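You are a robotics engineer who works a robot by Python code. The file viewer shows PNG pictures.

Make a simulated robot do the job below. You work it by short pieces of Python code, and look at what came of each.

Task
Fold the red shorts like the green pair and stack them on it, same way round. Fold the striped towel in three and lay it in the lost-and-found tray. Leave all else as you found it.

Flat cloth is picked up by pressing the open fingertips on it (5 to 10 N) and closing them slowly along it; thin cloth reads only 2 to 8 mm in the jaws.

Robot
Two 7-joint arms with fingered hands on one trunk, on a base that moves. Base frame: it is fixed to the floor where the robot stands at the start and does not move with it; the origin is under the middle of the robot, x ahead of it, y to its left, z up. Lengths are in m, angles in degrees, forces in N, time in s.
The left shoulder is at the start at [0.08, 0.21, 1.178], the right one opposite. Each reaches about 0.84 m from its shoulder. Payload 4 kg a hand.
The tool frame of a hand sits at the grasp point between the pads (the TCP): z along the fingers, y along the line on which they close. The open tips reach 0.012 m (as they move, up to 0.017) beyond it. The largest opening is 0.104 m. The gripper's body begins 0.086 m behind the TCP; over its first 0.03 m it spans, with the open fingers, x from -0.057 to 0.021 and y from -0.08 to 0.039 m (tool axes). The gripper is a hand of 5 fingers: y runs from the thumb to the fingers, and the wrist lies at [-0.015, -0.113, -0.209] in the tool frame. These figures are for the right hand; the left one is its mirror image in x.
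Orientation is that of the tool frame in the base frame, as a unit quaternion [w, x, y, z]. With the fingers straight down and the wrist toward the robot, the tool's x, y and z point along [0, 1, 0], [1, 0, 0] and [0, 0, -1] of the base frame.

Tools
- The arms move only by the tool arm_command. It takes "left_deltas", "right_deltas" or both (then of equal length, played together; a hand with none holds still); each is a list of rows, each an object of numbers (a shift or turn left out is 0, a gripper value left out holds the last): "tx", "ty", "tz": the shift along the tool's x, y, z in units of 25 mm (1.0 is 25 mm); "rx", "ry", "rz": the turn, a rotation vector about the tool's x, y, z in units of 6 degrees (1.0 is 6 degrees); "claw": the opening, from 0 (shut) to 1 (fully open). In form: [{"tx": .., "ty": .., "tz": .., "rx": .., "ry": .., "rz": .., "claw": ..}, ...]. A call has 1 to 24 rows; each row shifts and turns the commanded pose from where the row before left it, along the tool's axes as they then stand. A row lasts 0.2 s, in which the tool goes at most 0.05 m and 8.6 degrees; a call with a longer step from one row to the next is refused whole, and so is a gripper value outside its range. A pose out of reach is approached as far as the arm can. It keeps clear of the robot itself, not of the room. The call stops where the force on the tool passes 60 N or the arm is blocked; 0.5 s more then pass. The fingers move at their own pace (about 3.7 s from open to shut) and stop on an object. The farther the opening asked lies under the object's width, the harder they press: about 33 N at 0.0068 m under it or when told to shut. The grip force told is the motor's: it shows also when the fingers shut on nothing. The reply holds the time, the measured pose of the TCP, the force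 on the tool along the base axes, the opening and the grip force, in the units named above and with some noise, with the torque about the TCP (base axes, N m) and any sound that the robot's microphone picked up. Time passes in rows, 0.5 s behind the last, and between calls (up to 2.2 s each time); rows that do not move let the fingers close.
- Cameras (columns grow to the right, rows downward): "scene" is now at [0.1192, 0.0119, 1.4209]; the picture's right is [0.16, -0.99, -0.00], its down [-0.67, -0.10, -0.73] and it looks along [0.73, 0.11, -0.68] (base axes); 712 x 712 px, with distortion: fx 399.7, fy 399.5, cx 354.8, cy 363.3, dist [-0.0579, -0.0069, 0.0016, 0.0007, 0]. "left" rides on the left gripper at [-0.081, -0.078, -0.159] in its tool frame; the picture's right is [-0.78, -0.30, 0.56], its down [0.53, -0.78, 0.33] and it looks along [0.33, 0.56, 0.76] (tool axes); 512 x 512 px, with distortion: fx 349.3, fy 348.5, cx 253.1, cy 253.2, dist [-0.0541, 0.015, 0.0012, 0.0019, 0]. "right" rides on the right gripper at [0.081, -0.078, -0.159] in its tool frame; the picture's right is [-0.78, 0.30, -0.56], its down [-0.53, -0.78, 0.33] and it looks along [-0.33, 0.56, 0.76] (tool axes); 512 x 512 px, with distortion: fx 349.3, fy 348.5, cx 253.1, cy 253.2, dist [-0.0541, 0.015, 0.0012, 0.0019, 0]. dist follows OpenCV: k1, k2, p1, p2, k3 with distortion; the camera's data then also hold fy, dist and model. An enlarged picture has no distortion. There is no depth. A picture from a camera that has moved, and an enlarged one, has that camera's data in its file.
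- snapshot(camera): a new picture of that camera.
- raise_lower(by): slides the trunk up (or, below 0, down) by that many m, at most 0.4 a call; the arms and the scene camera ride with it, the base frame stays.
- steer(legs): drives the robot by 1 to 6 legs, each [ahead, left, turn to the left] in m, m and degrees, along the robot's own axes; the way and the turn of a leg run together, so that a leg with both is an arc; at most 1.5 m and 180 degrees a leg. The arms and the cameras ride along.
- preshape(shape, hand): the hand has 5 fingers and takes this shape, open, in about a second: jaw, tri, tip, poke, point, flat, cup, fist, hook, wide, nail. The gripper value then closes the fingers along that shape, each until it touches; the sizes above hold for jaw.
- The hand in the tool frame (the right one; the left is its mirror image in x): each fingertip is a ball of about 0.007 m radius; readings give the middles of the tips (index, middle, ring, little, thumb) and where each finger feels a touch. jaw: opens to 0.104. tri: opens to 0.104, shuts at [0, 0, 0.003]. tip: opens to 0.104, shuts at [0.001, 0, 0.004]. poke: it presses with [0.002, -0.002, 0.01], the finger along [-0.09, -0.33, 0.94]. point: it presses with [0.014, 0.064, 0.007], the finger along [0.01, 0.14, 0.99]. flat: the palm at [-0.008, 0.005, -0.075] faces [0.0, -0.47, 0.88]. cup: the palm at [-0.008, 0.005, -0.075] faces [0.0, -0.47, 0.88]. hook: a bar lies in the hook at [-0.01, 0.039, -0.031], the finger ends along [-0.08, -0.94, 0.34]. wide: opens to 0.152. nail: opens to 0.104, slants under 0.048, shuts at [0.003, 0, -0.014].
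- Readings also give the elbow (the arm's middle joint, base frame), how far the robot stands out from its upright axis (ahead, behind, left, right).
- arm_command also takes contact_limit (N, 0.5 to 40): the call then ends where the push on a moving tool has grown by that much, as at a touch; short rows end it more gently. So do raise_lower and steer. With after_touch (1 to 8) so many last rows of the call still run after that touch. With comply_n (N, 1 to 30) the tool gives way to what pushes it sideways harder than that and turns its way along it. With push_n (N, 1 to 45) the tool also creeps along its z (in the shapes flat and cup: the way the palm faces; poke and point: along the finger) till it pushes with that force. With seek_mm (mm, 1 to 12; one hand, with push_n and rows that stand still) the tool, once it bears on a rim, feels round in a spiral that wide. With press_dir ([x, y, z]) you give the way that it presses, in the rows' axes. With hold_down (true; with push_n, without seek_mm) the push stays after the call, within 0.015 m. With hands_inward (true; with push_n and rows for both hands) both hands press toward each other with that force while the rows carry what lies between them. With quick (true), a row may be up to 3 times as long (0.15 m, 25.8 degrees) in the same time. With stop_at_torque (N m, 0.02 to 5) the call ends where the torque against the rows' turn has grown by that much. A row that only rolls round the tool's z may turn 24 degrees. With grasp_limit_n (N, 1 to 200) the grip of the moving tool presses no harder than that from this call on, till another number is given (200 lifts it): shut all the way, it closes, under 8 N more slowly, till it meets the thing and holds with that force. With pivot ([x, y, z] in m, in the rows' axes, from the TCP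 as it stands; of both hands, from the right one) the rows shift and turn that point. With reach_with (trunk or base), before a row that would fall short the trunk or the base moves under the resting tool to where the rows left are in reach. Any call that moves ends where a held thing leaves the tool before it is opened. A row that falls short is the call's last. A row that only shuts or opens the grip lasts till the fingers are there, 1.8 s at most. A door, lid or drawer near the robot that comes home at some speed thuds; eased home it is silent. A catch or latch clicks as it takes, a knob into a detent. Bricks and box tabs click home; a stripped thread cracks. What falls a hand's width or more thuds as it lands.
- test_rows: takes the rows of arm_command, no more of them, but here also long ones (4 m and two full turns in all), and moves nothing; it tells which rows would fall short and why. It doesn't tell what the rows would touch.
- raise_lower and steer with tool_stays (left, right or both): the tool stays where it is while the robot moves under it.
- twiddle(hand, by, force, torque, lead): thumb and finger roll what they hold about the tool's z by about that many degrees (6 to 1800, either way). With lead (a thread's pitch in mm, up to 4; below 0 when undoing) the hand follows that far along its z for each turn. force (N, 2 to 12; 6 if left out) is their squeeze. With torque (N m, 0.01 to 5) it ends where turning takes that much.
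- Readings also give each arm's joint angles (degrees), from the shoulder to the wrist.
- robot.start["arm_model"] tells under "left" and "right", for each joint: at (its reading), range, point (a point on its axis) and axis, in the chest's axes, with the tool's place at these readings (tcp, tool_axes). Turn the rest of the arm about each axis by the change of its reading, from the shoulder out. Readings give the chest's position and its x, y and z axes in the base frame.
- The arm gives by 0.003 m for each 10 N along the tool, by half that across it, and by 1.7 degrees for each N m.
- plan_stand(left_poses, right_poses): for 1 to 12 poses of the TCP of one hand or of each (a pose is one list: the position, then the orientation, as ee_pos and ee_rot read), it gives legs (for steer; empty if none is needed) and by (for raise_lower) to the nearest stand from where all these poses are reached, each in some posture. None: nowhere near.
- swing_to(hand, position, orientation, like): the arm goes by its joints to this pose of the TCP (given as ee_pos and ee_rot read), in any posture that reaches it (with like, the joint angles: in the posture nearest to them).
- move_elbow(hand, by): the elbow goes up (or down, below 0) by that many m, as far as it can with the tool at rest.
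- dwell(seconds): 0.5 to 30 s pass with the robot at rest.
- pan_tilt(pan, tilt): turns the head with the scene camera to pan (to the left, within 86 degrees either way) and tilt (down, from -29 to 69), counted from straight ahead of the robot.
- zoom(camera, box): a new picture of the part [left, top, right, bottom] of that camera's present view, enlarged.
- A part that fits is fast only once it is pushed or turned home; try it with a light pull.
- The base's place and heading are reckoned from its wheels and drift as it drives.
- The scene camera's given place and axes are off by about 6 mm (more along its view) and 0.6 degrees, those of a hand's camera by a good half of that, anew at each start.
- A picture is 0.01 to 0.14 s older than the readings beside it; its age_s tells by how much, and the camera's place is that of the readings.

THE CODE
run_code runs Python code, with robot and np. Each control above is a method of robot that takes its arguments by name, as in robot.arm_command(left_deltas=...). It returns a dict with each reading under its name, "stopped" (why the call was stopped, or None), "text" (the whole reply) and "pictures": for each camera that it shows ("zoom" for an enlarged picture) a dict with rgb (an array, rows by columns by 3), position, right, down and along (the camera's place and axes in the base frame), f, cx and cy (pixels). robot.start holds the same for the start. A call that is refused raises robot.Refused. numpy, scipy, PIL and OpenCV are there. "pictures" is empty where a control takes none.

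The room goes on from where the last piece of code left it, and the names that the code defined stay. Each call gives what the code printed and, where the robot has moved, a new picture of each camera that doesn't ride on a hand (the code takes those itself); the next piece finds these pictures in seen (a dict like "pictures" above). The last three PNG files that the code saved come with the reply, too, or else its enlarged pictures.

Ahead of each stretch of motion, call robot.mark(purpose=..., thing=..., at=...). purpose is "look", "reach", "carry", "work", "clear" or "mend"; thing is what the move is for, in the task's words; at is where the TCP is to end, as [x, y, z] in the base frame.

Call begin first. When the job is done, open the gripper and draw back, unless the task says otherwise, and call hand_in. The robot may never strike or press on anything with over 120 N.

Request:
begin()

```text
The code runs in /workdir/runs/start0.
time_s: 0.0
left_ee_pos: [0.513, 0.1119, 0.9909]
left_ee_rot: [-0.001, 0.707, 0.707, 0.0]
left_ft_force: [0.0, 0.0, 0.0]
left_torque: [0.0, 0.0, 0.0]
left_grip_width: 0.1037
left_grasp_force: 0.0
left_shape: jaw
left_fingertips: [[-0.0062, 0.058, 0.0033], [0.011, 0.059, 0.0041], [0.0276, 0.0599, 0.0004], [0.0429, 0.0573, -0.0191], [-0.0003, -0.0595, 0.002]]
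left_joint angles: [-52.9, 55.2, 50.8, 106.1, -41.0, -97.1, -20.9]
left_elbow: [0.212, 0.01, 0.996]
right_ee_pos: [0.3723, -0.2882, 0.9409]
right_ee_rot: [-0.001, 0.707, 0.707, -0.001]
right_ft_force: [0.0, 0.0, 0.0]
right_torque: [0.0, 0.0, 0.0]
right_grip_width: 0.1037
right_grasp_force: 0.1
right_shape: jaw
right_fingertips: [[0.0061, 0.058, 0.0025], [-0.0106, 0.0591, 0.0039], [-0.028, 0.0589, -0.0003], [-0.0433, 0.0567, -0.0192], [-0.0001, -0.059, 0.0016]]
right_joint angles: [88.4, 37.1, -70.7, 133.3, 40.3, -98.2, 14.1]
right_elbow: [0.066, -0.386, 0.935]
trunk travel left (down, up): [-0.553, 0.287]
robot x, y, heading: [-0.0004, 0.0005, 0.0]
stands out: [0.59, 0.27, 0.3, 0.46]
chest position: [0.0023, -0.0013, 1.1777]
chest axes: [[1.0, 0.0, -0.0019], [0.0, 1.0, 0.0011], [0.0019, -0.0011, 1.0]]
head pan, tilt: [8.9, 42.7]
at 0 s; pictures: scene
```

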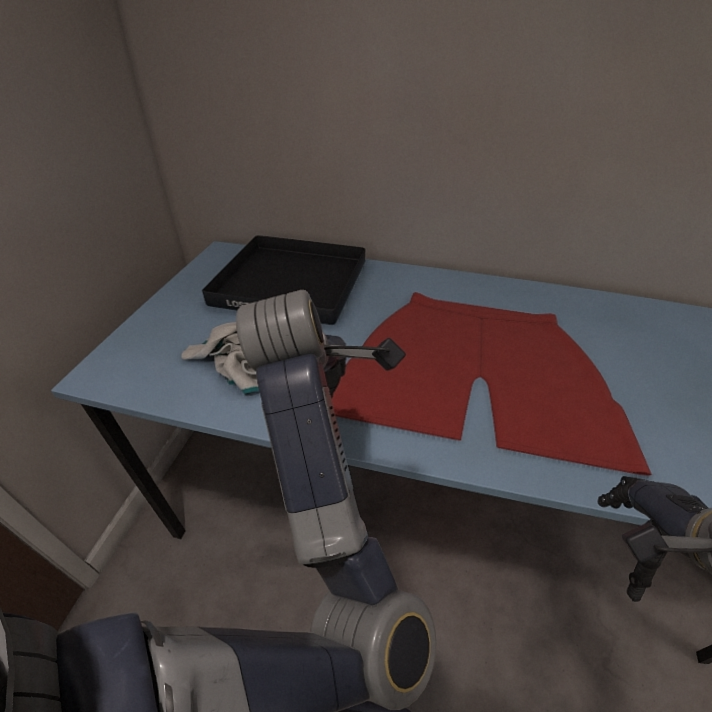

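```python
import numpy as np, cv2
from PIL import Image
print(robot.start.keys())
for k,v in robot.start.items():
    if k not in('pictures','text'): print(k,v)
p=robot.start['pictures']['scene']
print({k:v for k,v in p.items() if k!='rgb'})
a=robot.snapshot(camera='left'); b=robot.snapshot(camera='right')
print(a.keys())
Image.fromarray(a['pictures']['left']['rgb']).save('l.png')
Image.fromarray(b['pictures']['right']['rgb']).save('r.png')
```

```text
dict_keys(['stopped', 'text', 'time_s', 'left_ee_pos', 'left_ee_rot', 'left_ft_force', 'left_torque', 'left_grip_width', 'left_grasp_force', 'left_shape', 'left_fingertips', 'left_joint angles', 'left_elbow', 'right_ee_pos', 'right_ee_rot', 'right_ft_force', 'right_torque', 'right_grip_width', 'right_grasp_force', 'right_shape', 'right_fingertips', 'right_joint angles', 'right_elbow', 'trunk travel left (down, up)', 'robot x, y, heading', 'stands out', 'chest position', 'chest axes', 'head pan, tilt', 'pictures', 'arm_model'])
stopped None
time_s 0.0
left_ee_pos [0.513, 0.1119, 0.9909]
left_ee_rot [-0.001, 0.707, 0.707, 0.0]
left_ft_force [0.0, 0.0, 0.0]
left_torque [0.0, 0.0, 0.0]
left_grip_width 0.1037
left_grasp_force 0.0
left_shape jaw
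left_fingertips [[-0.0062, 0.058, 0.0033], [0.011, 0.059, 0.0041], [0.0276, 0.0599, 0.0004], [0.0429, 0.0573, -0.0191], [-0.0003, -0.0595, 0.002]]
left_joint angles [-52.9, 55.2, 50.8, 106.1, -41.0, -97.1, -20.9]
left_elbow [0.212, 0.01, 0.996]
right_ee_pos [0.3723, -0.2882, 0.9409]
right_ee_rot [-0.001, 0.707, 0.707, -0.001]
right_ft_force [0.0, 0.0, 0.0]
right_torque [0.0, 0.0, 0.0]
right_grip_width 0.1037
right_grasp_force 0.1
right_shape jaw
right_fingertips [[0.0061, 0.058, 0.0025], [-0.0106, 0.0591, 0.0039], [-0.028, 0.0589, -0.0003], [-0.0433, 0.0567, -0.0192], [-0.0001, -0.059, 0.0016]]
right_joint angles [88.4, 37.1, -70.7, 133.3, 40.3, -98.2, 14.1]
right_elbow [0.066, -0.386, 0.935]
trunk travel left (down, up) [-0.553, 0.287]
robot x, y, heading [-0.0004, 0.0005, 0.0]
stands out [0.59, 0.27, 0.3, 0.46]
chest position [0.0023, -0.0013, 1.1777]
chest axes [[1.0, 0.0, -0.0019], [0.0, 1.0, 0.0011], [0.0019, -0.0011, 1.0]]
head pan, tilt [8.9, 42.7]
arm_model {'left': {'at': [-52.88, 55.16, 50.84, 106.06, -40.96, -97.05, -20.89], 'range': [[-107.0, 107.0], [-66.0, 124.0], [-147.0, 147.0], [2.0, 147.0], [-164.0, 164.0], [-115.0, 115.0], [-172.0, 172.0]], 'point': [[0.0776, 0.2114, 0.07], [0.0777, 0.2113, 0.0], [0.1224, 0.1524, -0.0513], [0.2099, 0.0112, -0.1813], [0.2596, 0.0569, -0.1101], [0.3953, 0.1293, 0.0239], [0.4375, 0.1292, -0.0319]], 'axis': [[-0.0019, 0.0011, 1.0], [-0.7974, -0.6035, -0.0009], [-0.4964, 0.6551, 0.5696], [-0.2374, -0.7336, 0.6368], [-0.6651, -0.3551, -0.657], [0.2848, -0.9338, 0.2164], [-0.6035, 0.0007, 0.7974]], 'slides': [False, False, False, False, False, False, False], 'tcp': [0.5092, 0.1141, -0.1851], 'tool_axes': [[-0.0005, 1.0, -0.0013], [1.0, 0.0006, 0.0021], [0.0021, -0.0013, -1.0]]}, 'right': {'at': [88.39, 37.14, -70.66, 133.3, 40.35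, -98.21, 14.1], 'range': [[-107.0, 107.0], [-66.0, 124.0], [-147.0, 147.0], [2.0, 147.0], [-164.0, 164.0], [-115.0, 115.0], [-172.0, 172.0]], 'point': [[0.0776, -0.2086, 0.0705], [0.0777, -0.2087, 0.0005], [0.0794, -0.2631, -0.0712], [0.0643, -0.3853, -0.2425], [0.1161, -0.35, -0.1671], [0.2546, -0.3006, -0.0257], [0.2969, -0.3008, -0.0815]], 'axis': [[0.0019, -0.0011, -1.0], [-0.9996, -0.0281, -0.0019], [0.0185, -0.6044, -0.7965], [-0.311, -0.7606, 0.5699], [0.6789, 0.2419, 0.6933], [0.1936, -0.9697, 0.1488], [0.6041, -0.0017, -0.7969]], 'slides': [False, False, False, False, False, False, False], 'tcp': [0.3687, -0.2861, -0.2346], 'tool_axes': [[0.0006, 1.0, -0.0017], [1.0, -0.0006, 0.0028], [0.0028, -0.0017, -1.0]]}}
{'position': array([0.1192, 0.0119, 1.4209]), 'right': array([ 0.1552, -0.9879, -0.0014]), 'down': array([-0.6709, -0.1044, -0.7341]), 'along': array([ 0.7251,  0.1149, -0.679 ]), 'f': 399.7, 'cx': 354.8, 'cy': 363.3, 'fy': 399.5, 'dist': array([-0.0579, -0.0069,  0.0016,  0.0007,  0.    ]), 'model': 'radial', 'age_s': 0.032}
dict_keys(['stopped', 'text', 'taken', 'pictures'])
at 0 s; pictures: l.png, r.png
```

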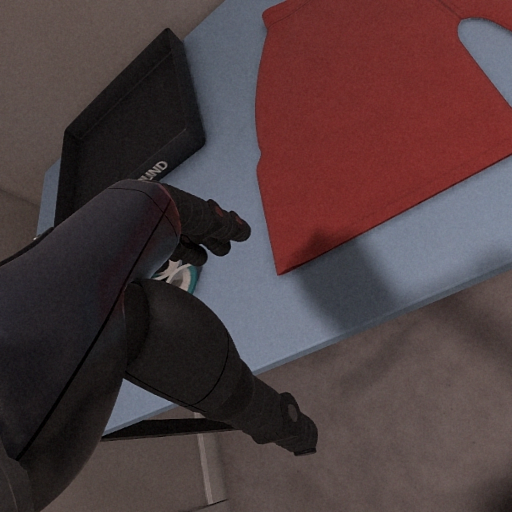

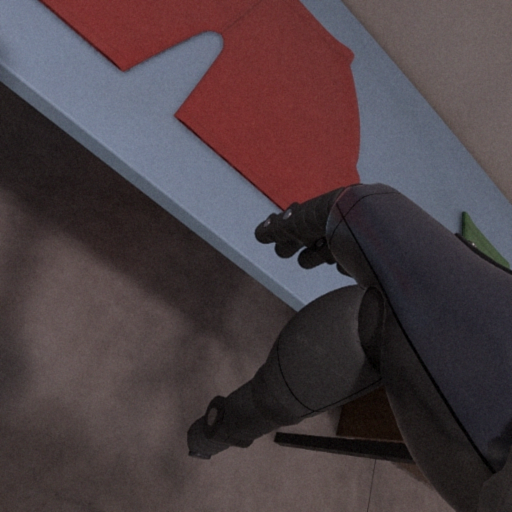

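```python
S0=robot.start['pictures']['scene']; L0=a['pictures']['left']; R0=b['pictures']['right']
z0=robot.zoom(camera='scene',box=[150,220,390,460])
Image.fromarray(z0['pictures']['zoom']['rgb']).save('z0.png')
robot.mark(purpose='look',thing='green pair of shorts',at=[0.3723,-0.2882,0.9409])
r=robot.pan_tilt(pan=-30,tilt=42)
print(r['text'])
```

```text
time_s: 1.4
left_ee_pos: [0.5129, 0.1117, 0.9908]
left_ee_rot: [-0.002, 0.707, 0.707, -0.001]
left_ft_force: [-0.6, -0.3, -0.4]
left_torque: [0.06, -0.1, -0.02]
left_grip_width: 0.1037
left_grasp_force: 0.0
left_shape: jaw
left_fingertips: [[-0.0062, 0.058, 0.0033], [0.011, 0.059, 0.0041], [0.0276, 0.0599, 0.0004], [0.0429, 0.0573, -0.0191], [-0.0003, -0.0595, 0.002]]
left_joint angles: [-52.9, 55.2, 50.8, 106.0, -41.0, -97.1, -20.9]
left_elbow: [0.212, 0.01, 0.996]
right_ee_pos: [0.3722, -0.2883, 0.9412]
right_ee_rot: [-0.001, 0.707, 0.707, 0.0]
right_ft_force: [0.4, 0.2, -0.1]
right_torque: [0.02, 0.05, -0.02]
right_grip_width: 0.1037
right_grasp_force: 0.0
right_shape: jaw
right_fingertips: [[0.0061, 0.058, 0.0025], [-0.0106, 0.0591, 0.0039], [-0.028, 0.0589, -0.0003], [-0.0433, 0.0567, -0.0192], [-0.0001, -0.059, 0.0016]]
right_joint angles: [88.3, 37.2, -70.5, 133.3, 40.5, -98.3, 14.2]
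right_elbow: [0.066, -0.387, 0.935]
trunk travel left (down, up): [-0.553, 0.287]
robot x, y, heading: [-0.0004, 0.0005, 0.0]
stands out: [0.59, 0.27, 0.3, 0.46]
chest position: [0.0023, -0.0014, 1.1777]
chest axes: [[1.0, 0.0, -0.0019], [0.0, 1.0, 0.0012], [0.0019, -0.0012, 1.0]]
head pan, tilt: [-30.1, 41.9]
at 1 s; pictures: scene, z0.png
```

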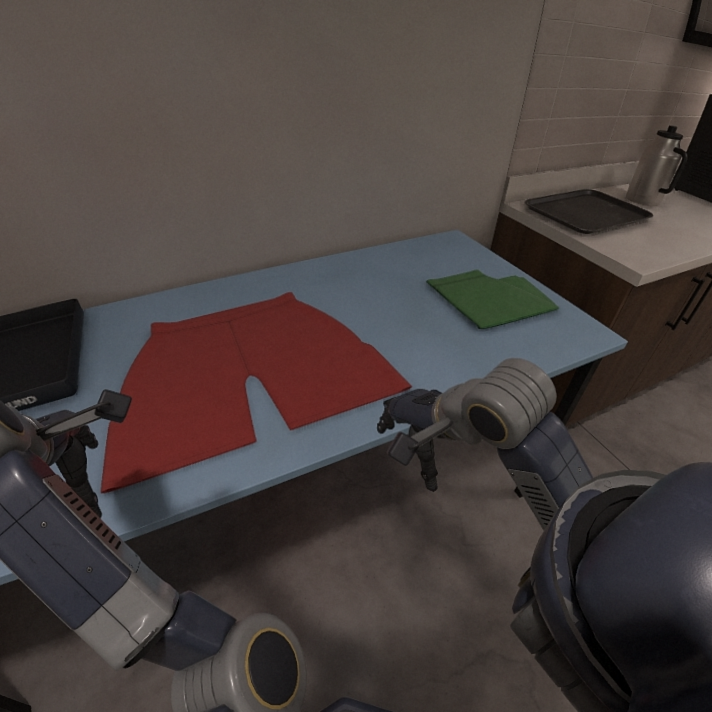

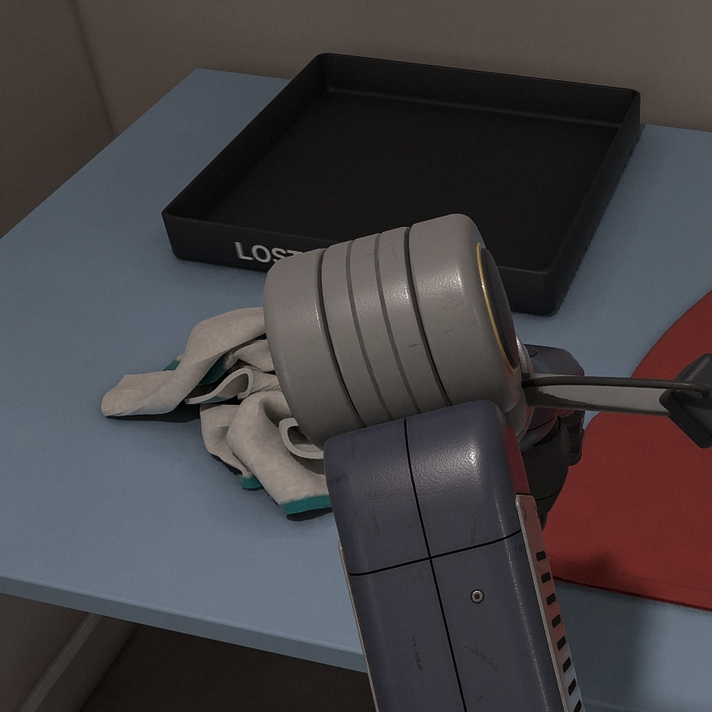

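```python
S1=seen['scene']
z1=robot.zoom(camera='scene',box=[415,225,570,380])['pictures']['zoom']
Image.fromarray(z1['rgb']).save('z1.png')
z2=robot.zoom(camera='scene',box=[90,220,420,550])['pictures']['zoom']
Image.fromarray(z2['rgb']).save('z2.png')
print({k:v for k,v in z1.items() if k!='rgb'})
print({k:v for k,v in S1.items() if k!='rgb'})
```

```text
{'position': array([ 0.1089, -0.0458,  1.422 ]), 'right': array([-0.5012, -0.8653,  0.    ]), 'down': array([-0.5799,  0.3359, -0.7422]), 'along': array([ 0.6423, -0.372 , -0.6701]), 'f': 1770.8, 'cx': -267.1, 'cy': 634.2, 'age_s': 0.042}
{'position': array([ 0.1089, -0.0458,  1.422 ]), 'right': array([-0.5012, -0.8653,  0.    ]), 'down': array([-0.5799,  0.3359, -0.7422]), 'along': array([ 0.6423, -0.372 , -0.6701]), 'f': 399.7, 'cx': 354.8, 'cy': 363.3, 'fy': 399.5, 'dist': array([-0.0579, -0.0069,  0.0016,  0.0007,  0.    ]), 'model': 'radial', 'age_s': 0.042}
at 1 s; pictures: z1.png, z2.png
```

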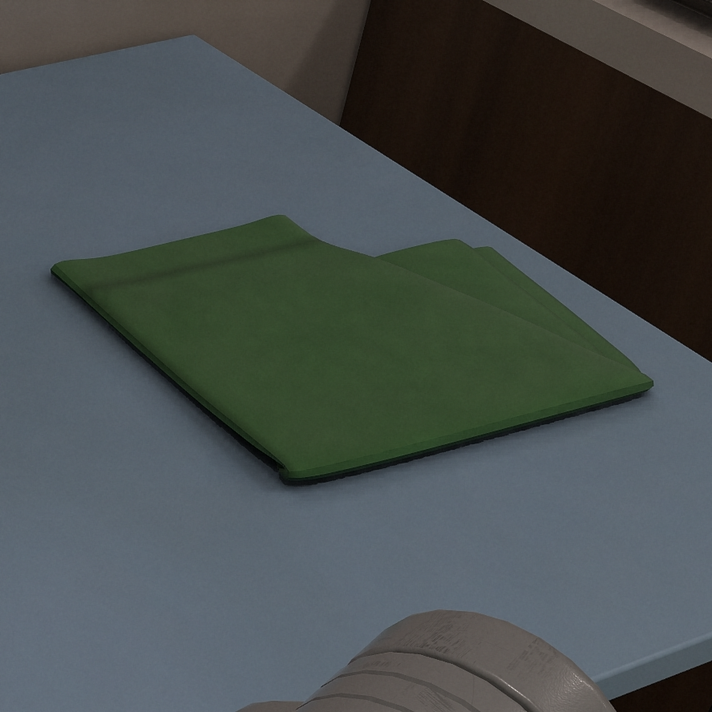

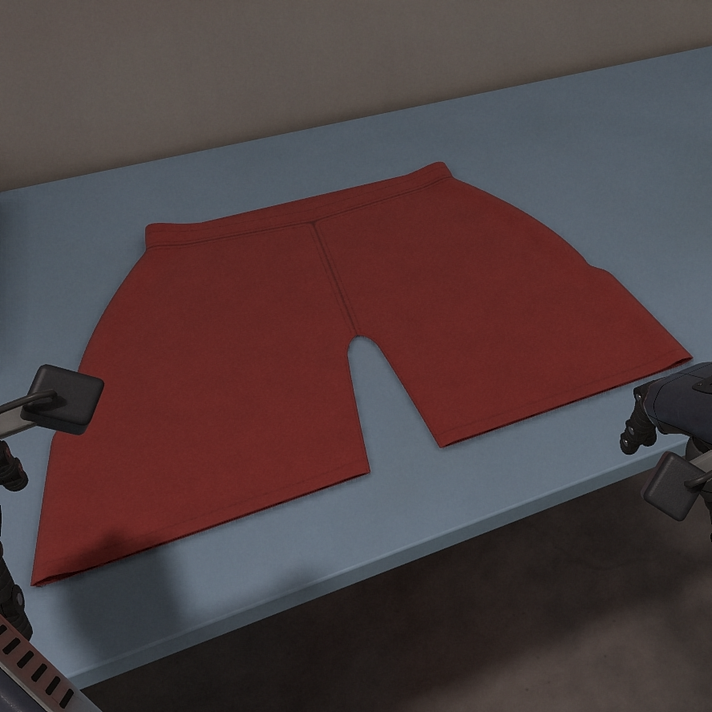

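```python
def ray(P,u,v):
    K=np.array([[P['f'],0,P['cx']],[0,P.get('fy',P['f']),P['cy']],[0,0,1.]])
    if 'dist' in P and P['dist'] is not None:
        x,y=cv2.undistortPoints(np.array([[[u,v]]],float),K,np.array(P['dist'],float))[0,0]
    else:
        x,y=(u-P['cx'])/P['f'],(v-P['cy'])/P.get('fy',P['f'])
    d=x*np.array(P['right'])+y*np.array(P['down'])+np.array(P['along'])
    return np.array(P['position']),d/np.linalg.norm(d)
def hit(P,u,v,z):
    o,d=ray(P,u,v); return o+d*(z-o[2])/d[2]
def tri(*obs):
    A=np.zeros((3,3));b=np.zeros(3);R=[]
    for P,u,v in obs:
        o,d=ray(P,u,v);M=np.eye(3)-np.outer(d,d);A+=M;b+=M@o;R.append((o,M))
    X=np.linalg.solve(A,b)
    return X.round(4),[round(float(np.linalg.norm(M@(X-o))),4) for o,M in R]
def proj(P,X):
    X=np.asarray(X,float);D=X-np.array(P['position'])
    x=D@np.array(P['right']);y=D@np.array(P['down']);z=D@np.array(P['along'])
    z=np.where(z<1e-3,np.nan,z)
    x=x/z;y=y/z
    if 'dist' in P and P['dist'] is not None:
        k1,k2,p1,p2,k3=P['dist'];r2=x*x+y*y
        r2=np.where(r2>2.2,np.nan,r2)
        g=1+k1*r2+k2*r2**2+k3*r2**3
        x,y=x*g+2*p1*x*y+p2*(r2+2*x*x),y*g+p1*(r2+2*y*y)+2*p2*x*y
    return np.stack([P['f']*x+P['cx'],P.get('fy',P['f'])*y+P['cy']],-1)
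print(tri((L0,278,273),(S1,101,491)))
print(tri((R0,122,71),(S1,256,442),(S0,461,439)))
print(tri((R0,176,116),(S1,290,430),(S0,497,447)))
print(tri((L0,263,13),(S1,152,323),(S0,415,292)))
print(tri((R0,354,56),(S1,291,292)))
print(tri((R0,219,32),(L0,460,20),(S1,250,376),(S0,480,377)))
```

```text
(array([0.6536, 0.169 , 0.7837]), [0.0003, 0.0003])
(array([ 0.5991, -0.115 ,  0.8106]), [0.0053, 0.0023, 0.0032])
(array([ 0.595 , -0.1833,  0.8081]), [0.0076, 0.0024, 0.0055])
(array([ 1.0114, -0.0051,  0.8626]), [0.0025, 0.0032, 0.0036])
(array([ 1.0275, -0.3746,  0.8263]), [0.0029, 0.0029])
(array([ 0.7747, -0.1627,  0.8157]), [0.0041, 0.0072, 0.0035, 0.0073])
at 1 s; pictures: none, as the robot has not moved
```

```python
def top(P,x0,x1,y0,y1,z,res=0.001,grid=0.05,gain=1.6,name=None):
    xs=np.arange(x1,x0,-res);ys=np.arange(y1,y0,-res)
    X,Y=np.meshgrid(xs,ys,indexing='ij')
    uv=proj(P,np.stack([X,Y,np.full_like(X,z)],-1))
    uv=np.nan_to_num(uv,nan=-10).astype(np.float32)
    im=cv2.remap(np.ascontiguousarray(P['rgb']),uv[...,0],uv[...,1],cv2.INTER_CUBIC)
    im=np.clip(im.astype(float)*gain,0,255).astype(np.uint8)
    if grid:
        ov=im.copy()
        for x in np.arange(np.ceil(x0/grid)*grid,x1,grid):
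            r=int(round((x1-x)/res));cv2.line(ov,(0,r),(im.shape[1],r),(255,255,255),1)
        for y in np.arange(np.ceil(y0/grid)*grid,y1,grid):
            c=int(round((y1-y)/res));cv2.line(ov,(c,0),(c,im.shape[0]),(255,255,255),1)
        im=cv2.addWeighted(im,0.8,ov,0.2,0)
        for x in np.arange(np.ceil(x0/grid)*grid,x1,grid):
            r=int(round((x1-x)/res));cv2.putText(im,'%.2f'%x,(2,r-2),0,0.35,(255,255,0),1)
        for y in np.arange(np.ceil(y0/grid)*grid,y1,grid):
            c=int(round((y1-y)/res));cv2.putText(im,'%.2f'%y,(c-14,10),0,0.33,(255,255,0),1)
    if name: Image.fromarray(im).save(name)
    return im
top(S1,0.4,1.2,-1.2,0.4,0.80,res=0.00125,grid=0.1,name='t1.png')
top(z1,0.5,1.05,-1.15,-0.6,0.81,res=0.0007,name='t2.png',gain=2)
top(S0,0.4,1.2,-0.6,0.9,0.80,res=0.00125,grid=0.1,name='t3.png')
```

```text
at 1 s; pictures: t1.png, t2.png, t3.png
```

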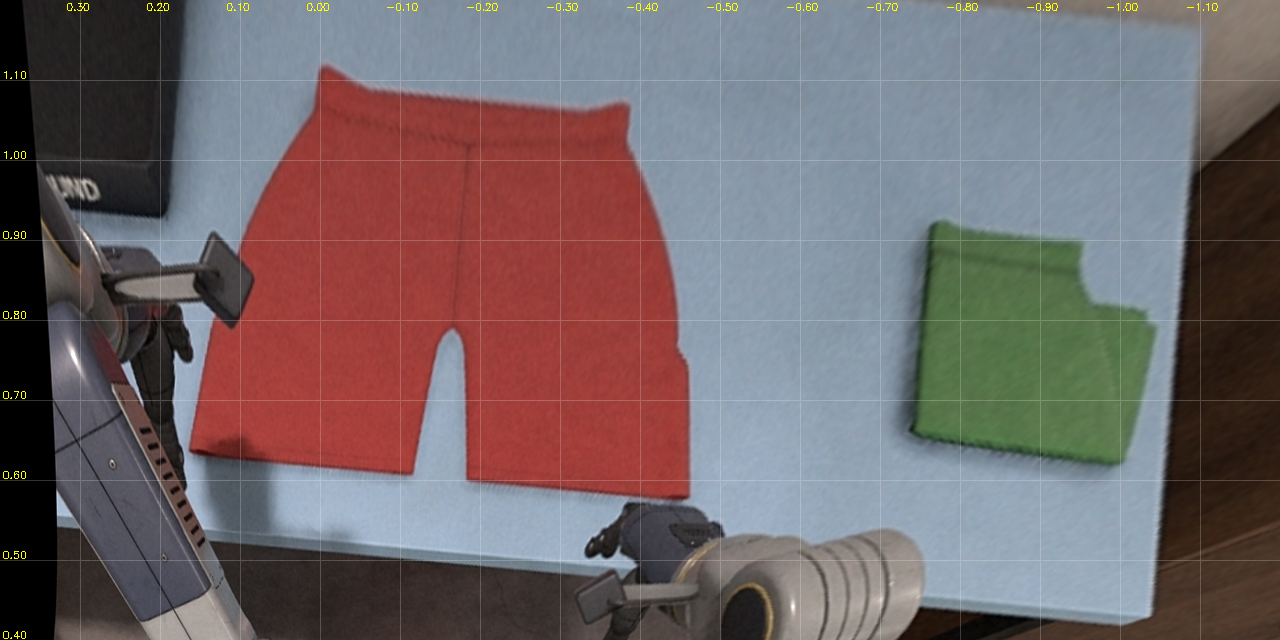

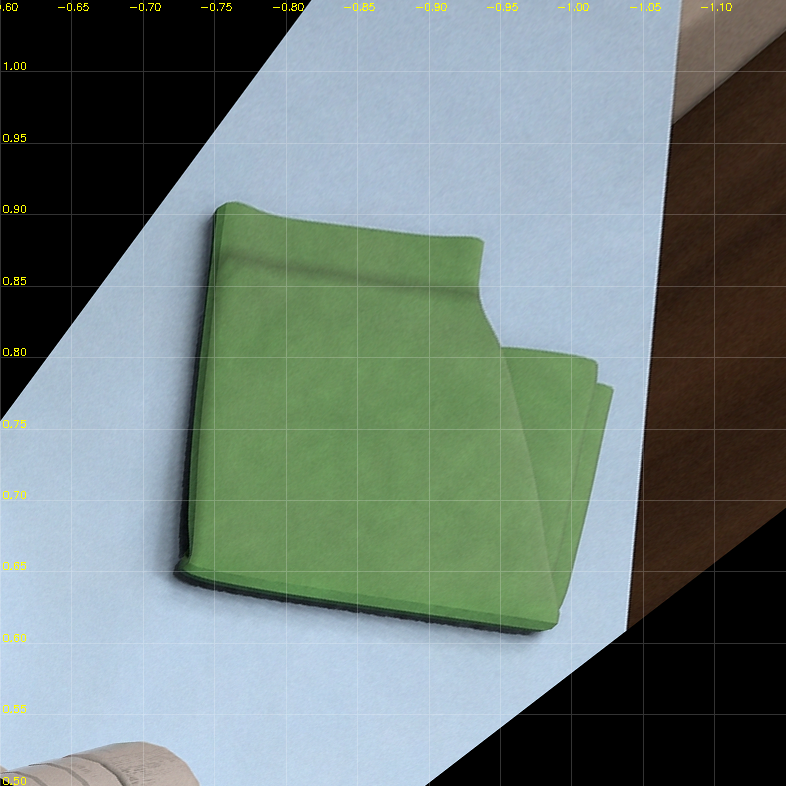

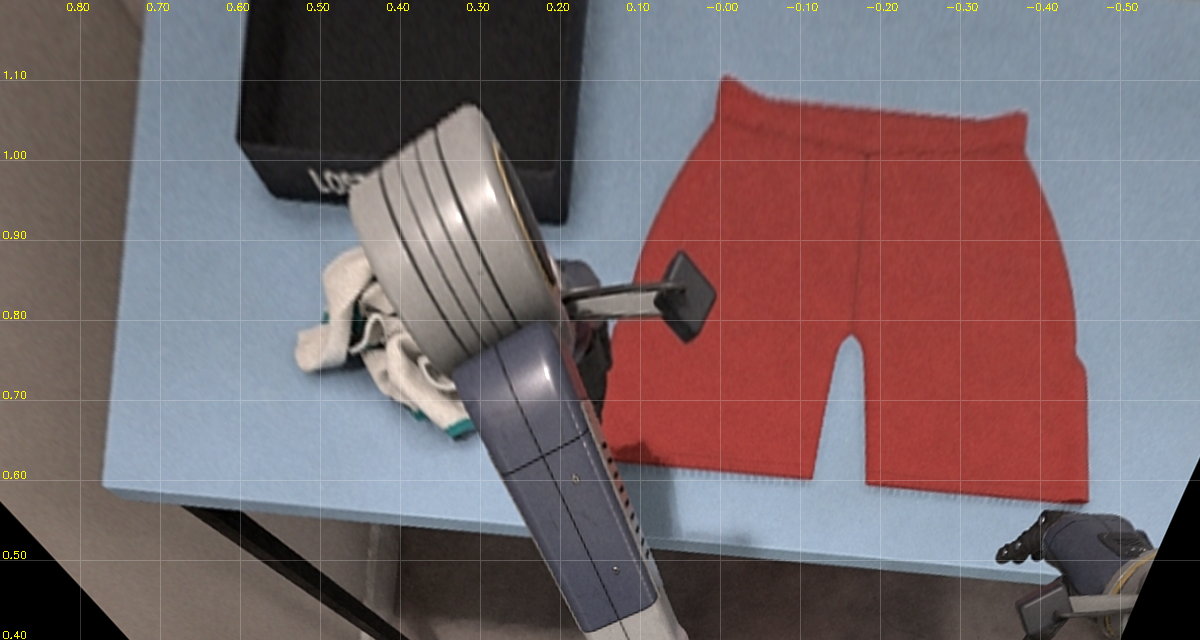

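```python
def zoomavg(box,n=4,cam='scene',name=None,gain=1.8,gamma=0.8):
    zs=[robot.zoom(camera=cam,box=box)['pictures']['zoom'] for i in range(n)]
    Z=dict(zs[0]);Z['rgb']=np.mean([q['rgb'].astype(float) for q in zs],0)
    im=np.clip(255*((Z['rgb']*gain/255)**gamma),0,255).astype(np.uint8)
    Z['rgb']=Z['rgb'].round().astype(np.uint8)
    if name: Image.fromarray(im).save(name)
    return Z
g1=zoomavg([420,255,500,335],name='g1.png')
g2=zoomavg([482,255,562,335],name='g2.png')
g3=zoomavg([215,270,335,390],name='g3.png')
```

```text
at 1 s; pictures: g1.png, g2.png, g3.png
```

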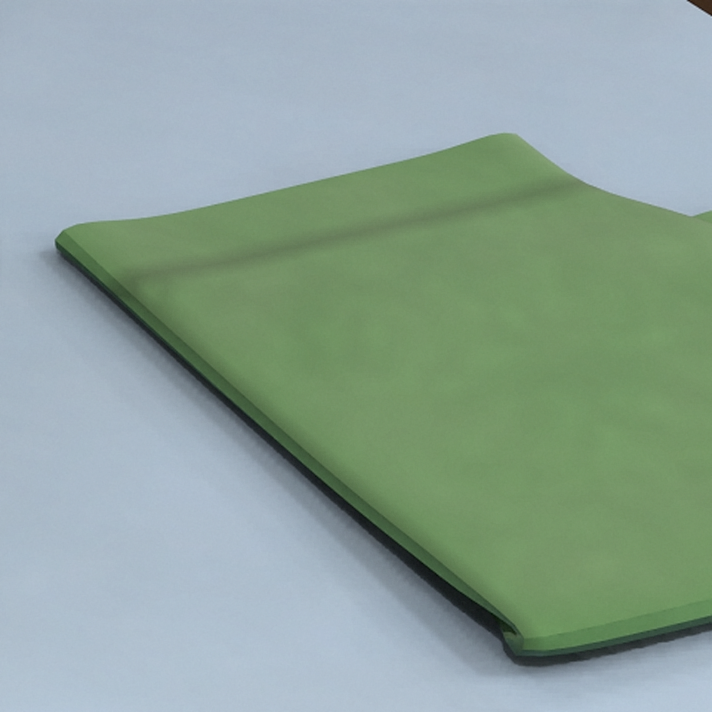

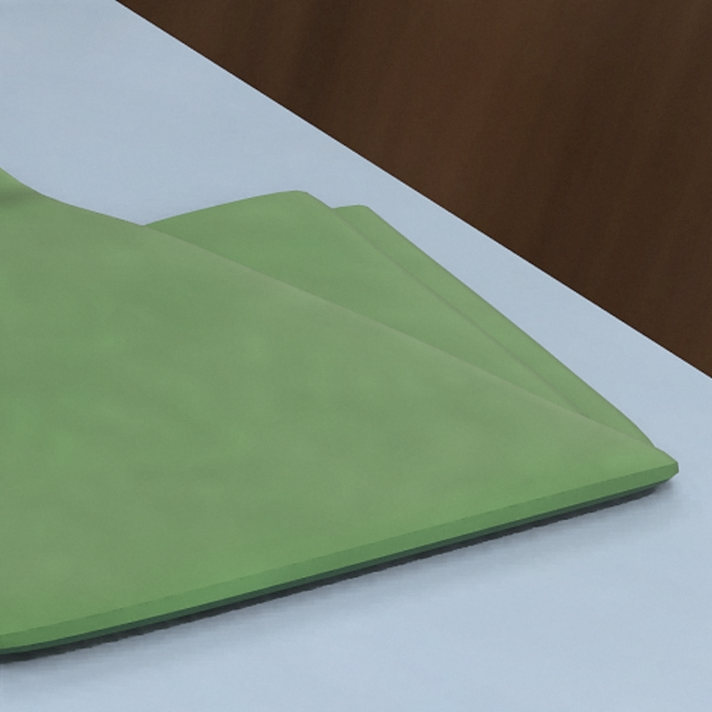

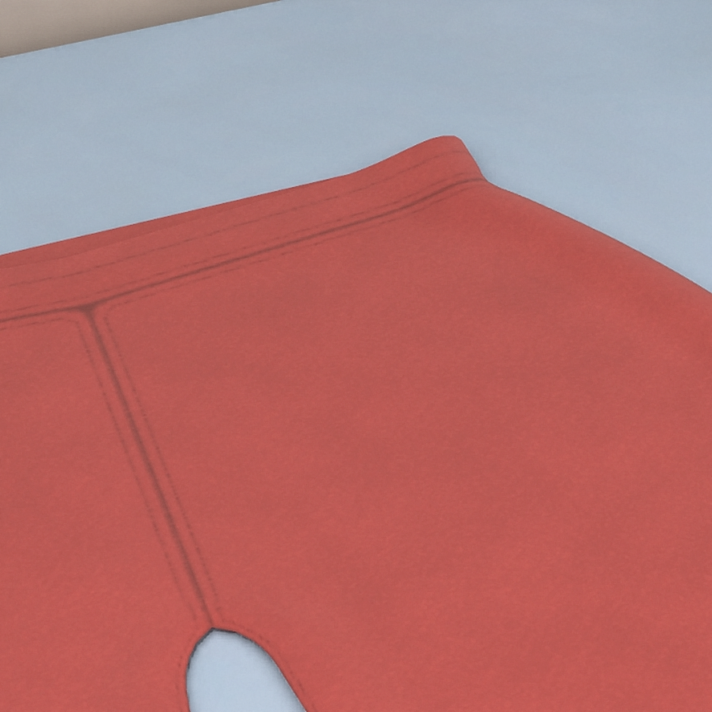

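```python
from scipy.spatial.transform import Rotation as Rot, Slerp
from scipy.optimize import least_squares
AM=robot.start['arm_model']
def rodr(a,t):
    K=np.array([[0,-a[2],a[1]],[a[2],0,-a[0]],[-a[1],a[0],0]]);return np.eye(3)+np.sin(t)*K+(1-np.cos(t))*K@K
MM={h:dict(at=np.array(AM[h]['at']),rng=np.array(AM[h]['range']),p=np.array(AM[h]['point']),a=np.array([np.array(x)/np.linalg.norm(x) for x in AM[h]['axis']]),tcp=np.array(AM[h]['tcp']),R=Rot.from_matrix(np.array(AM[h]['tool_axes']).T).as_matrix()) for h in('left','right')}
def fk(h,q):
    m=MM[h];R=np.eye(3);t=np.zeros(3);pts=[];axs=[]
    for i in range(7):
        pts.append(R@m['p'][i]+t);axs.append(R@m['a'][i])
        Ri=rodr(m['a'][i],np.radians(q[i]-m['at'][i]));ti=m['p'][i]-Ri@m['p'][i]
        t=R@ti+t;R=R@Ri
    return R@m['tcp']+t,R@m['R'],np.array(pts),np.array(axs)
def ik(h,p,R,q0,it=60):
    m=MM[h];q=np.array(q0,float);lo=m['rng'][:,0]+3;hi=m['rng'][:,1]-3;mid=(lo+hi)/2;half=(hi-lo)/2
    for k in range(it):
        P,Rr,pts,axs=fk(h,q)
        e=np.r_[p-P,0.25*Rot.from_matrix(R@Rr.T).as_rotvec()]
        if np.linalg.norm(e)<3e-4 and k>3:break
        J=np.vstack([np.cross(axs,P-pts).T,0.25*axs.T])
        s=(q-mid)/half;W=np.diag(np.clip(1-s**8,0.03,1))
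        Ji=W@J.T@np.linalg.inv(J@W@J.T+2e-4*np.eye(6))
        dq=Ji@e
        if k<it-10: dq+=(np.eye(7)-Ji@J)@(-0.15*s**5)
        n=np.abs(dq).max()
        if n>0.3:dq*=0.3/n
        q=np.clip(q+np.degrees(dq),lo,hi)
    return q,np.linalg.norm(e)
Rdown=np.array([[0,1,0],[1,0,0],[0,0,-1.]]).T
def Rz(d):return Rot.from_euler('z',d,degrees=True).as_matrix()
def ori(yaw,tilt=0,roll=0):
    # yaw about base z, tilt about tool y (closing axis), roll about tool x
    return Rz(yaw)@Rdown@Rot.from_euler('x',roll,degrees=True).as_matrix()@Rot.from_euler('y',tilt,degrees=True).as_matrix()
def q2R(q):return Rot.from_quat([q[1],q[2],q[3],q[0]]).as_matrix()
def R2q(R):
    x=Rot.from_matrix(R).as_quat();return [float(x[3]),float(x[0]),float(x[1]),float(x[2])]
for h in MM: 
    P,Rr,pts,axs=fk(h,np.zeros(7));print(h,P.round(3));print(Rr.round(2));print(pts.round(3));print(axs.round(2))
# table edges
ZT=0.80
for P,pp in((S0,[(52,391),(200,428),(400,472),(590,511),(215,241),(370,259),(700,305)]),(S1,[(130,527),(350,446),(560,367),(627,343),(459,230),(90,307),(300,262)])):
    print([hit(P,u,v,ZT)[:2].round(3).tolist() for u,v in pp])
for n,(u,v) in dict(hemLo=(32,584),hemLi=(370,472),hemRi=(442,447),hemRo=(693,357),crotch=(359,336),wbC=(314,221),wbL=(146,248),wbR=(454,177),wtL=(147,225),wtR=(443,162),notchR=(590,265)).items():
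    print(n,hit(z2,u,v,ZT+0.004).round(3))
```

```text
left [ 0.044  0.195 -0.835]
[[-0.   0.8 -0.6]
 [ 1.  -0.  -0. ]
 [-0.  -0.6 -0.8]]
[[ 0.078  0.211  0.07 ]
 [ 0.078  0.211  0.   ]
 [ 0.078  0.211 -0.09 ]
 [ 0.058  0.211 -0.3  ]
 [ 0.078  0.211 -0.396]
 [ 0.079  0.211 -0.6  ]
 [ 0.079  0.211 -0.67 ]]
[[-0.  0.  1.]
 [-0. -1.  0.]
 [-0.  0.  1.]
 [ 0. -1.  0.]
 [-0.  0.  1.]
 [ 0. -1.  0.]
 [-0.  0.  1.]]
right [ 0.044 -0.195 -0.835]
[[-0.   0.8 -0.6]
 [ 1.  -0.  -0. ]
 [-0.  -0.6 -0.8]]
[[ 0.078 -0.209  0.07 ]
 [ 0.078 -0.209  0.001]
 [ 0.078 -0.209 -0.09 ]
 [ 0.058 -0.209 -0.3  ]
 [ 0.079 -0.209 -0.396]
 [ 0.079 -0.209 -0.6  ]
 [ 0.079 -0.209 -0.67 ]]
[[ 0. -0. -1.]
 [ 0. -1.  0.]
 [ 0. -0. -1.]
 [ 0. -1.  0.]
 [ 0. -0. -1.]
 [ 0. -1.  0.]
 [ 0. -0. -1.]]
[[0.591, 0.767], [0.551, 0.389], [0.514, -0.006], [0.485, -0.327], [1.331, 0.699], [1.277, 0.145], [1.185, -0.833]]
[[0.544, 0.127], [0.508, -0.266], [0.454, -0.799], [0.426, -1.029], [1.156, -1.104], [1.294, 0.144], [1.221, -0.484]]
hemLo [0.633 0.162 0.804]
hemLi [ 0.602 -0.115  0.804]
hemRi [ 0.596 -0.184  0.804]
hemRo [ 0.574 -0.459  0.804]
crotch [ 0.78  -0.166  0.804]
wbC [ 1.011 -0.187  0.804]
wbL [1.059 0.007 0.804]
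wbR [ 1.015 -0.382  0.804]
wtL [ 1.108 -0.002  0.804]
wtR [ 1.058 -0.384  0.804]
notchR [ 0.76  -0.445  0.804]
at 1 s; pictures: none, as the robot has not moved
```

```python
TH=-5.3
O=np.array([0.601,-0.1495,0]);U=Rz(TH)@[1,0,0];V=Rz(TH)@[0,1,0]
def W(u,v,z):return O+u*U+v*V+np.array([0,0,z])
def T(p):
    d=np.asarray(p)-O;return np.array([d@U,d@V,d[2]])
def pose(u,v,z,yaw,tilt=0,roll=0):return list(map(float,W(u,v,z)))+R2q(ori(yaw+TH,tilt,roll))
print(ori(90,20).round(2), ori(0,0,20).round(2))
for nm,l,r in (('A',[pose(0.025,0.285,0.81,-60)],[pose(0.44,0.17,0.81,60,20)]),('A2',[pose(0.025,-0.285,0.81,-60)],[pose(0.44,-0.17,0.81,60,20)]),('B',[pose(0.44,0.17,0.81,-60,-20)],[pose(0.025,0.285,0.81,60)]),('B2',[pose(0.44,-0.17,0.81,-60,-20)],[pose(0.025,-0.285,0.81,60)]),('far',[pose(0.6,0.17,0.81,0)],[pose(0.6,-0.17,0.81,0)])):
    try:
        r_=robot.plan_stand(left_poses=l,right_poses=r);print(nm,{k:v for k,v in r_.items() if k!='pictures'})
    except Exception as e:print(nm,e)
robot.mark(purpose='look',thing='room under the table in front of the red shorts',at=[0.3723,-0.2882,0.9409])
r=robot.pan_tilt(pan=-8,tilt=66)
```

```text
[[-0.94  0.   -0.34]
 [ 0.    1.    0.  ]
 [ 0.34  0.   -0.94]] [[ 0.    0.94 -0.34]
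 [ 1.    0.    0.  ]
 [ 0.   -0.34 -0.94]]
A {'stopped': None, 'text': 'legs: [[0.525, 0.075, 0.0], [0.0, 0.0, 15.0]]\nby: 0.0', 'legs': [[0.525, 0.075, 0.0], [0.0, 0.0, 15.0]], 'by': 0.0}
A2 {'stopped': None, 'text': 'legs: [[0.525, -0.15, 0.0]]\nby: 0.0', 'legs': [[0.525, -0.15, 0.0]], 'by': 0.0}
B {'stopped': None, 'text': 'legs: [[0.525, 0.0, 0.0], [0.0, 0.0, -15.0]]\nby: 0.0', 'legs': [[0.525, 0.0, 0.0], [0.0, 0.0, -15.0]], 'by': 0.0}
B2 {'stopped': None, 'text': 'legs: [[0.525, -0.225, 0.0], [0.0, 0.0, -15.0]]\nby: 0.0', 'legs': [[0.525, -0.225, 0.0], [0.0, 0.0, -15.0]], 'by': 0.0}
far {'stopped': None, 'text': 'legs: [[0.525, -0.225, 0.0]]\nby: -0.1', 'legs': [[0.525, -0.225, 0.0]], 'by': -0.1}
at 3 s; pictures: scene
```

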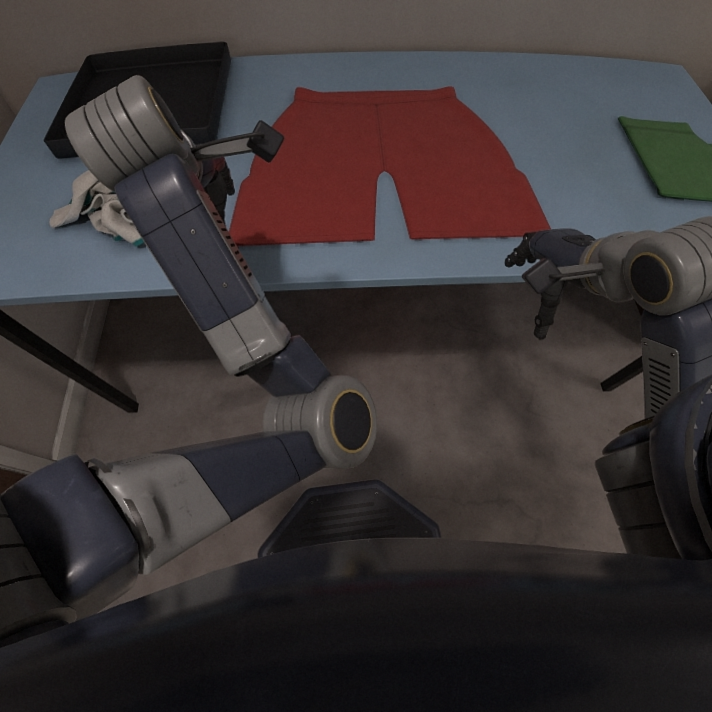

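```python
S2=seen['scene']
def segd(a,b,c,d):
    s=np.linspace(0,1,9)[:,None];A=a+(b-a)*s;B=c+(d-c)*s
    return np.min(np.linalg.norm(A[:,None]-B[None],axis=-1))
def caps(h,q):
    P,R,pts,_=fk(h,q);sx=1 if h=='right' else -1
    cam=P+R@[0.081*sx,-0.078,-0.159];palm=P+R@[-0.015*sx,-0.02,-0.09]
    return [(pts[1],pts[3],0.06),(pts[3],pts[5],0.05),(pts[5],palm,0.05),(palm,P,0.04),(pts[6],cam,0.025)]
def clear(ql,qr):
    A=caps('left',ql);B=caps('right',qr)
    d=min(segd(a,b,c,e)-r-s for a,b,r in A for c,e,s in B)
    tor=[(np.array([0,y,-0.45]),np.array([0,y,0.0]),0.125) for y in(-0.03,0.03)]+[(np.array([0.04,0,0.2]),np.array([0.05,0,0.3]),0.11)]
    t=min(segd(a,b,c,e)-r-s for a,b,r in A[1:]+B[1:] for c,e,s in tor)
    return d,t
def rel(p,R,base,zc=1.178):
    # base=(u,v,heading rel. table); p,R in world
    b=W(base[0],base[1],zc);Q=Rz(-(base[2]+TH));return Q@(p-b),Q@R
QL=np.array([-20,40,-40,100,40,-60,0.]);QR=np.array([-20,40,-40,100,40,-60,0.])
def best_ik(h,p,R,q0=None):
    c=[]
    seeds=[q0] if q0 is not None else [[40,40,-50,100,40,-70,0] if h=='right' else [40,40,-50,100,40,-70,0],[60,60,-70,60,60,-60,0],[0,30,0,90,0,-70,0]]
    for s in seeds:
        q,e=ik(h,p,R,s);c.append((e,q))
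        if e<1e-3:break
    e,q=min(c,key=lambda x:x[0]);return q,e
def foldpath(th):
    t=np.radians(th)
    return (0.025,0.285*np.cos(t),0.81+0.26*np.sin(t)),(0.435,0.172*np.cos(t),0.81+0.15*np.sin(t))
res=[]
import itertools,time
t0=time.time()
for asg in 'AB':
  sg=1 if asg=='A' else -1
  for hd in (0,12,24):
    for c in (0,0.06,0.12):
      for ride in (0,0.2):
        worst=0;cl=1;ct=1;ql=qr=None
        for th in (0,50,130,180):
            base=(-0.285,-sg*c+(ride/2 if th<90 else -ride/2),sg*hd)
            hem,wa=foldpath(th)
            if asg=='A':
                pl=rel(W(*hem),ori(TH-60),base);pr=rel(W(*wa),ori(TH+60,25),base)
            else:
                pl=rel(W(*wa),ori(TH-60,-25),base);pr=rel(W(*hem),ori(TH+60),base)
            ql,el=best_ik('left',*pl,ql);qr,er=best_ik('right',*pr,qr)
            d,t=clear(ql,qr);worst=max(worst,el,er);cl=min(cl,d);ct=min(ct,t)
        print(asg,hd,c,ride,round(worst,3),round(cl,3),round(ct,3))
print(time.time()-t0)
```

```text
A 0 0 0 0.187 -0.022 0.088
A 0 0 0.2 0.147 0.034 -0.025
A 0 0.06 0 0.22 0.011 0.062
A 0 0.06 0.2 0.213 0.087 -0.039
A 0 0.12 0 0.26 0.045 0.051
A 0 0.12 0.2 0.198 0.098 0.052
A 12 0 0 0.127 -0.041 0.082
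A 12 0 0.2 0.091 0.027 0.009
A 12 0.06 0 0.158 0.001 0.056
A 12 0.06 0.2 0.11 0.063 0.048
A 12 0.12 0 0.197 0.039 0.045
A 12 0.12 0.2 0.136 0.098 0.045
A 24 0 0 0.069 -0.07 0.06
A 24 0 0.2 0.04 0.011 0.041
A 24 0.06 0 0.098 -0.017 0.051
A 24 0.06 0.2 0.055 0.051 0.041
A 24 0.12 0 0.135 0.024 0.039
A 24 0.12 0.2 0.078 0.09 0.04
B 0 0 0 0.191 -0.02 0.035
B 0 0 0.2 0.15 0.036 0.053
B 0 0.06 0 0.225 0.014 0.062
B 0 0.06 0.2 0.173 0.069 0.053
B 0 0.12 0 0.266 0.047 0.051
B 0 0.12 0.2 0.202 0.099 0.038
B 12 0 0 0.128 -0.039 0.073
B 12 0 0.2 0.091 0.03 0.047
B 12 0.06 0 0.161 0.004 0.056
B 12 0.06 0.2 0.111 0.066 0.048
B 12 0.12 0 0.201 0.042 0.045
B 12 0.12 0.2 0.139 0.101 0.045
B 24 0 0 0.069 -0.069 0.045
B 24 0 0.2 0.039 0.013 0.041
B 24 0.06 0 0.099 -0.014 0.051
B 24 0.06 0.2 0.055 0.054 0.042
B 24 0.12 0 0.136 0.027 0.039
B 24 0.12 0.2 0.078 0.093 0.04
3.621307611465454
at 3 s; pictures: none, as the robot has not moved
```

```python
for asg in 'AB':
  sg=1 if asg=='A' else -1
  for hd in (0,10,20):
    for c in (0,0.06,0.12):
      for ride in (0,0.2):
        E=[];cl=1;ct=1;ql=qr=None
        for th in (0,55,125,180):
            base=(-0.285,-sg*c+(ride/2 if th<90 else -ride/2),sg*hd)
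            hem,wa=foldpath(th)
            if asg=='A':
                pl=rel(W(*hem),ori(TH-60),base);pr=rel(W(*wa),ori(TH+55,-25),base)
            else:
                pl=rel(W(*wa),ori(TH-55,25),base);pr=rel(W(*hem),ori(TH+60),base)
            ql,el=best_ik('left',*pl,ql);qr,er=best_ik('right',*pr,qr)
            d,t=clear(ql,qr);E.append(round(max(el,er),3));cl=min(cl,d);ct=min(ct,t)
        print(asg,hd,c,ride,np.array(E),round(cl,3),round(ct,3))
```

```text
A 0 0 0 [0.074 0.    0.    0.   ] 0.009 0.077
A 0 0 0.2 [0. 0. 0. 0.] 0.039 -0.025
A 0 0.06 0 [0.134 0.017 0.    0.   ] 0.036 0.056
A 0 0.06 0.2 [0.037 0.054 0.192 0.   ] 0.096 -0.039
A 0 0.12 0 [0.195 0.074 0.    0.   ] 0.059 0.051
A 0 0.12 0.2 [0.094 0.    0.    0.   ] 0.082 0.052
A 10 0 0 [0.004 0.    0.    0.   ] 0.009 0.073
A 10 0 0.2 [0. 0. 0. 0.] 0.039 -0.009
A 10 0.06 0 [0.067 0.    0.    0.   ] 0.054 0.051
A 10 0.06 0.2 [0. 0. 0. 0.] 0.067 0.049
A 10 0.12 0 [0.134 0.009 0.    0.   ] 0.066 0.046
A 10 0.12 0.2 [0.024 0.    0.    0.   ] 0.121 0.046
A 20 0 0 [0. 0. 0. 0.] -0.037 0.069
A 20 0 0.2 [0. 0. 0. 0.] 0.022 0.041
A 20 0.06 0 [0. 0. 0. 0.] -0.007 0.047
A 20 0.06 0.2 [0. 0. 0. 0.] 0.057 0.048
A 20 0.12 0 [0.066 0.    0.    0.   ] 0.078 0.041
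A 20 0.12 0.2 [0. 0. 0. 0.] 0.088 0.041
B 0 0 0 [0.    0.    0.    0.077] -0.003 0.035
B 0 0 0.2 [0. 0. 0. 0.] 0.046 0.051
B 0 0.06 0 [0.    0.    0.019 0.137] 0.027 0.056
B 0 0.06 0.2 [0.    0.    0.    0.039] 0.069 0.051
B 0 0.12 0 [0.    0.    0.076 0.199] 0.054 0.051
B 0 0.12 0.2 [0.    0.    0.    0.097] 0.079 0.038
B 10 0 0 [0.    0.    0.    0.005] -0.016 0.073
B 10 0 0.2 [0. 0. 0. 0.] 0.038 0.046
B 10 0.06 0 [0.   0.   0.   0.07] 0.017 0.051
B 10 0.06 0.2 [0. 0. 0. 0.] 0.068 0.053
B 10 0.12 0 [0.    0.    0.011 0.137] 0.048 0.046
B 10 0.12 0.2 [0.    0.    0.    0.026] 0.092 0.046
B 20 0 0 [0. 0. 0. 0.] -0.041 0.055
B 20 0 0.2 [0. 0. 0. 0.] 0.019 0.041
B 20 0.06 0 [0. 0. 0. 0.] -0.005 0.047
B 20 0.06 0.2 [0. 0. 0. 0.] 0.055 0.048
B 20 0.12 0 [0.    0.    0.    0.069] 0.031 0.041
B 20 0.12 0.2 [0. 0. 0. 0.] 0.088 0.041
at 3 s; pictures: none, as the robot has not moved
```

```python
ST={}
def upd(r):
    for k,v in r.items():
        if k not in('pictures',):ST[k]=v
    return r
upd(r)
def brief(r,hands=('left','right')):
    print('t',r.get('time_s'),'stopped:',r.get('stopped'),'base',r.get('robot x, y, heading'),'chest z',r['chest position'][2])
    for h in hands:
        print(' ',h,'T',T(r[h+'_ee_pos']).round(4).tolist(),'F',r[h+'_ft_force'],'w',r[h+'_grip_width'],'g',r[h+'_grasp_force'],'q',r[h+'_joint angles'],'elb',T(r[h+'_elbow']).round(2).tolist())
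    known=('time_s','left_ee','right_ee','left_ft','right_ft','left_tor','right_tor','left_gr','right_gr','left_shape','right_shape','left_fingertips','right_fingertips','left_joint','right_joint','left_elbow','right_elbow','trunk travel','robot x','stands out','chest ','head pan')
    for l in r['text'].split('\n'):
        if not l.startswith(known):print('  >',l)
def leg_to(u,v,hd):
    x,y,a=ST['robot x, y, heading'];d=Rz(-a)@(W(u,v,0)-[x,y,0]);ph=hd+TH-a
    s=np.sinc(np.radians(ph)/2/np.pi);d=Rz(-ph/2)@d/s
    return [float(d[0]),float(d[1]),float(ph)]
def cur(h):return np.array(ST[h+'_ee_pos']),q2R(ST[h+'_ee_rot'])
lg=leg_to(-0.285,0.05,12);print(lg)
robot.mark(purpose='reach',thing='red shorts',at=W(0.025,0.285,0.81).tolist())
r=upd(robot.steer(legs=[lg]));brief(r)
r=upd(robot.pan_tilt(pan=-12,tilt=54))
```

```text
[0.3175495788410958, -0.09264465435073542, 6.7]
t 5.1 stopped: None base [0.3091, -0.0719, 6.9] chest z 1.1778
  left T [0.1766, 0.2679, 0.9921] F [0.3, -2.1, -1.7] w 0.1037 g 0.0 q [-53.0, 55.1, 50.8, 106.3, -41.1, -97.2, -20.9] elb [-0.09, 0.1, 1.0]
  right T [0.1245, -0.1527, 0.9423] F [-0.4, 0.9, 0.4] w 0.1037 g 0.0 q [88.5, 37.2, -70.5, 133.5, 40.6, -98.4, 14.1] elb [-0.15, -0.31, 0.94]
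at 6 s; pictures: scene
```

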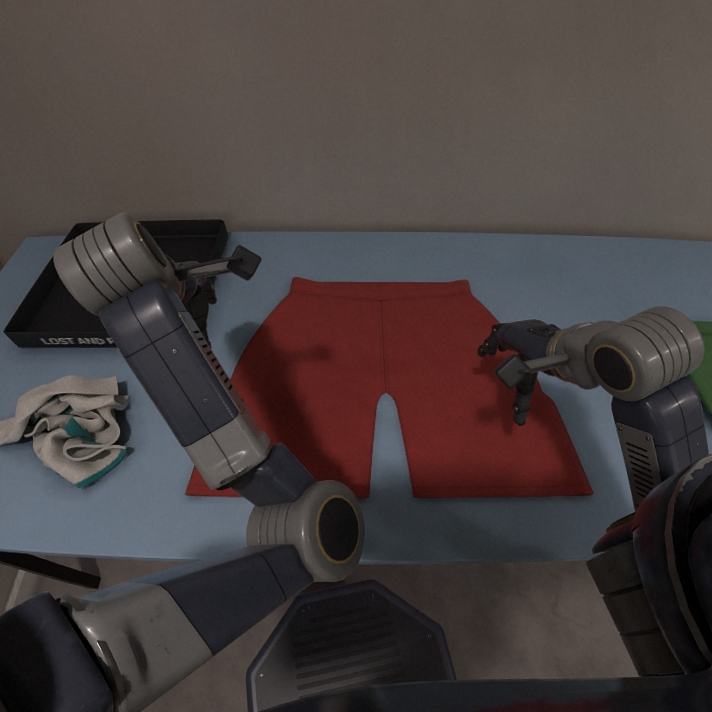

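```python
S3=seen['scene']
z3=zoomavg([170,200,610,640],n=2,name='z3.png',gain=1.5)
L1=robot.snapshot(camera='left')['pictures']['left'];R1=robot.snapshot(camera='right')['pictures']['right']
def bright(im,g=1.6):return np.clip(255*(im*g/255.)**0.85,0,255).astype(np.uint8)
Image.fromarray(np.hstack([bright(L1['rgb']),bright(R1['rgb'])])).save('lr.png')
z4=zoomavg([0,340,170,510],n=2,name='z4.png',gain=1.4)
```

```text
at 6 s; pictures: z3.png, lr.png, z4.png
```

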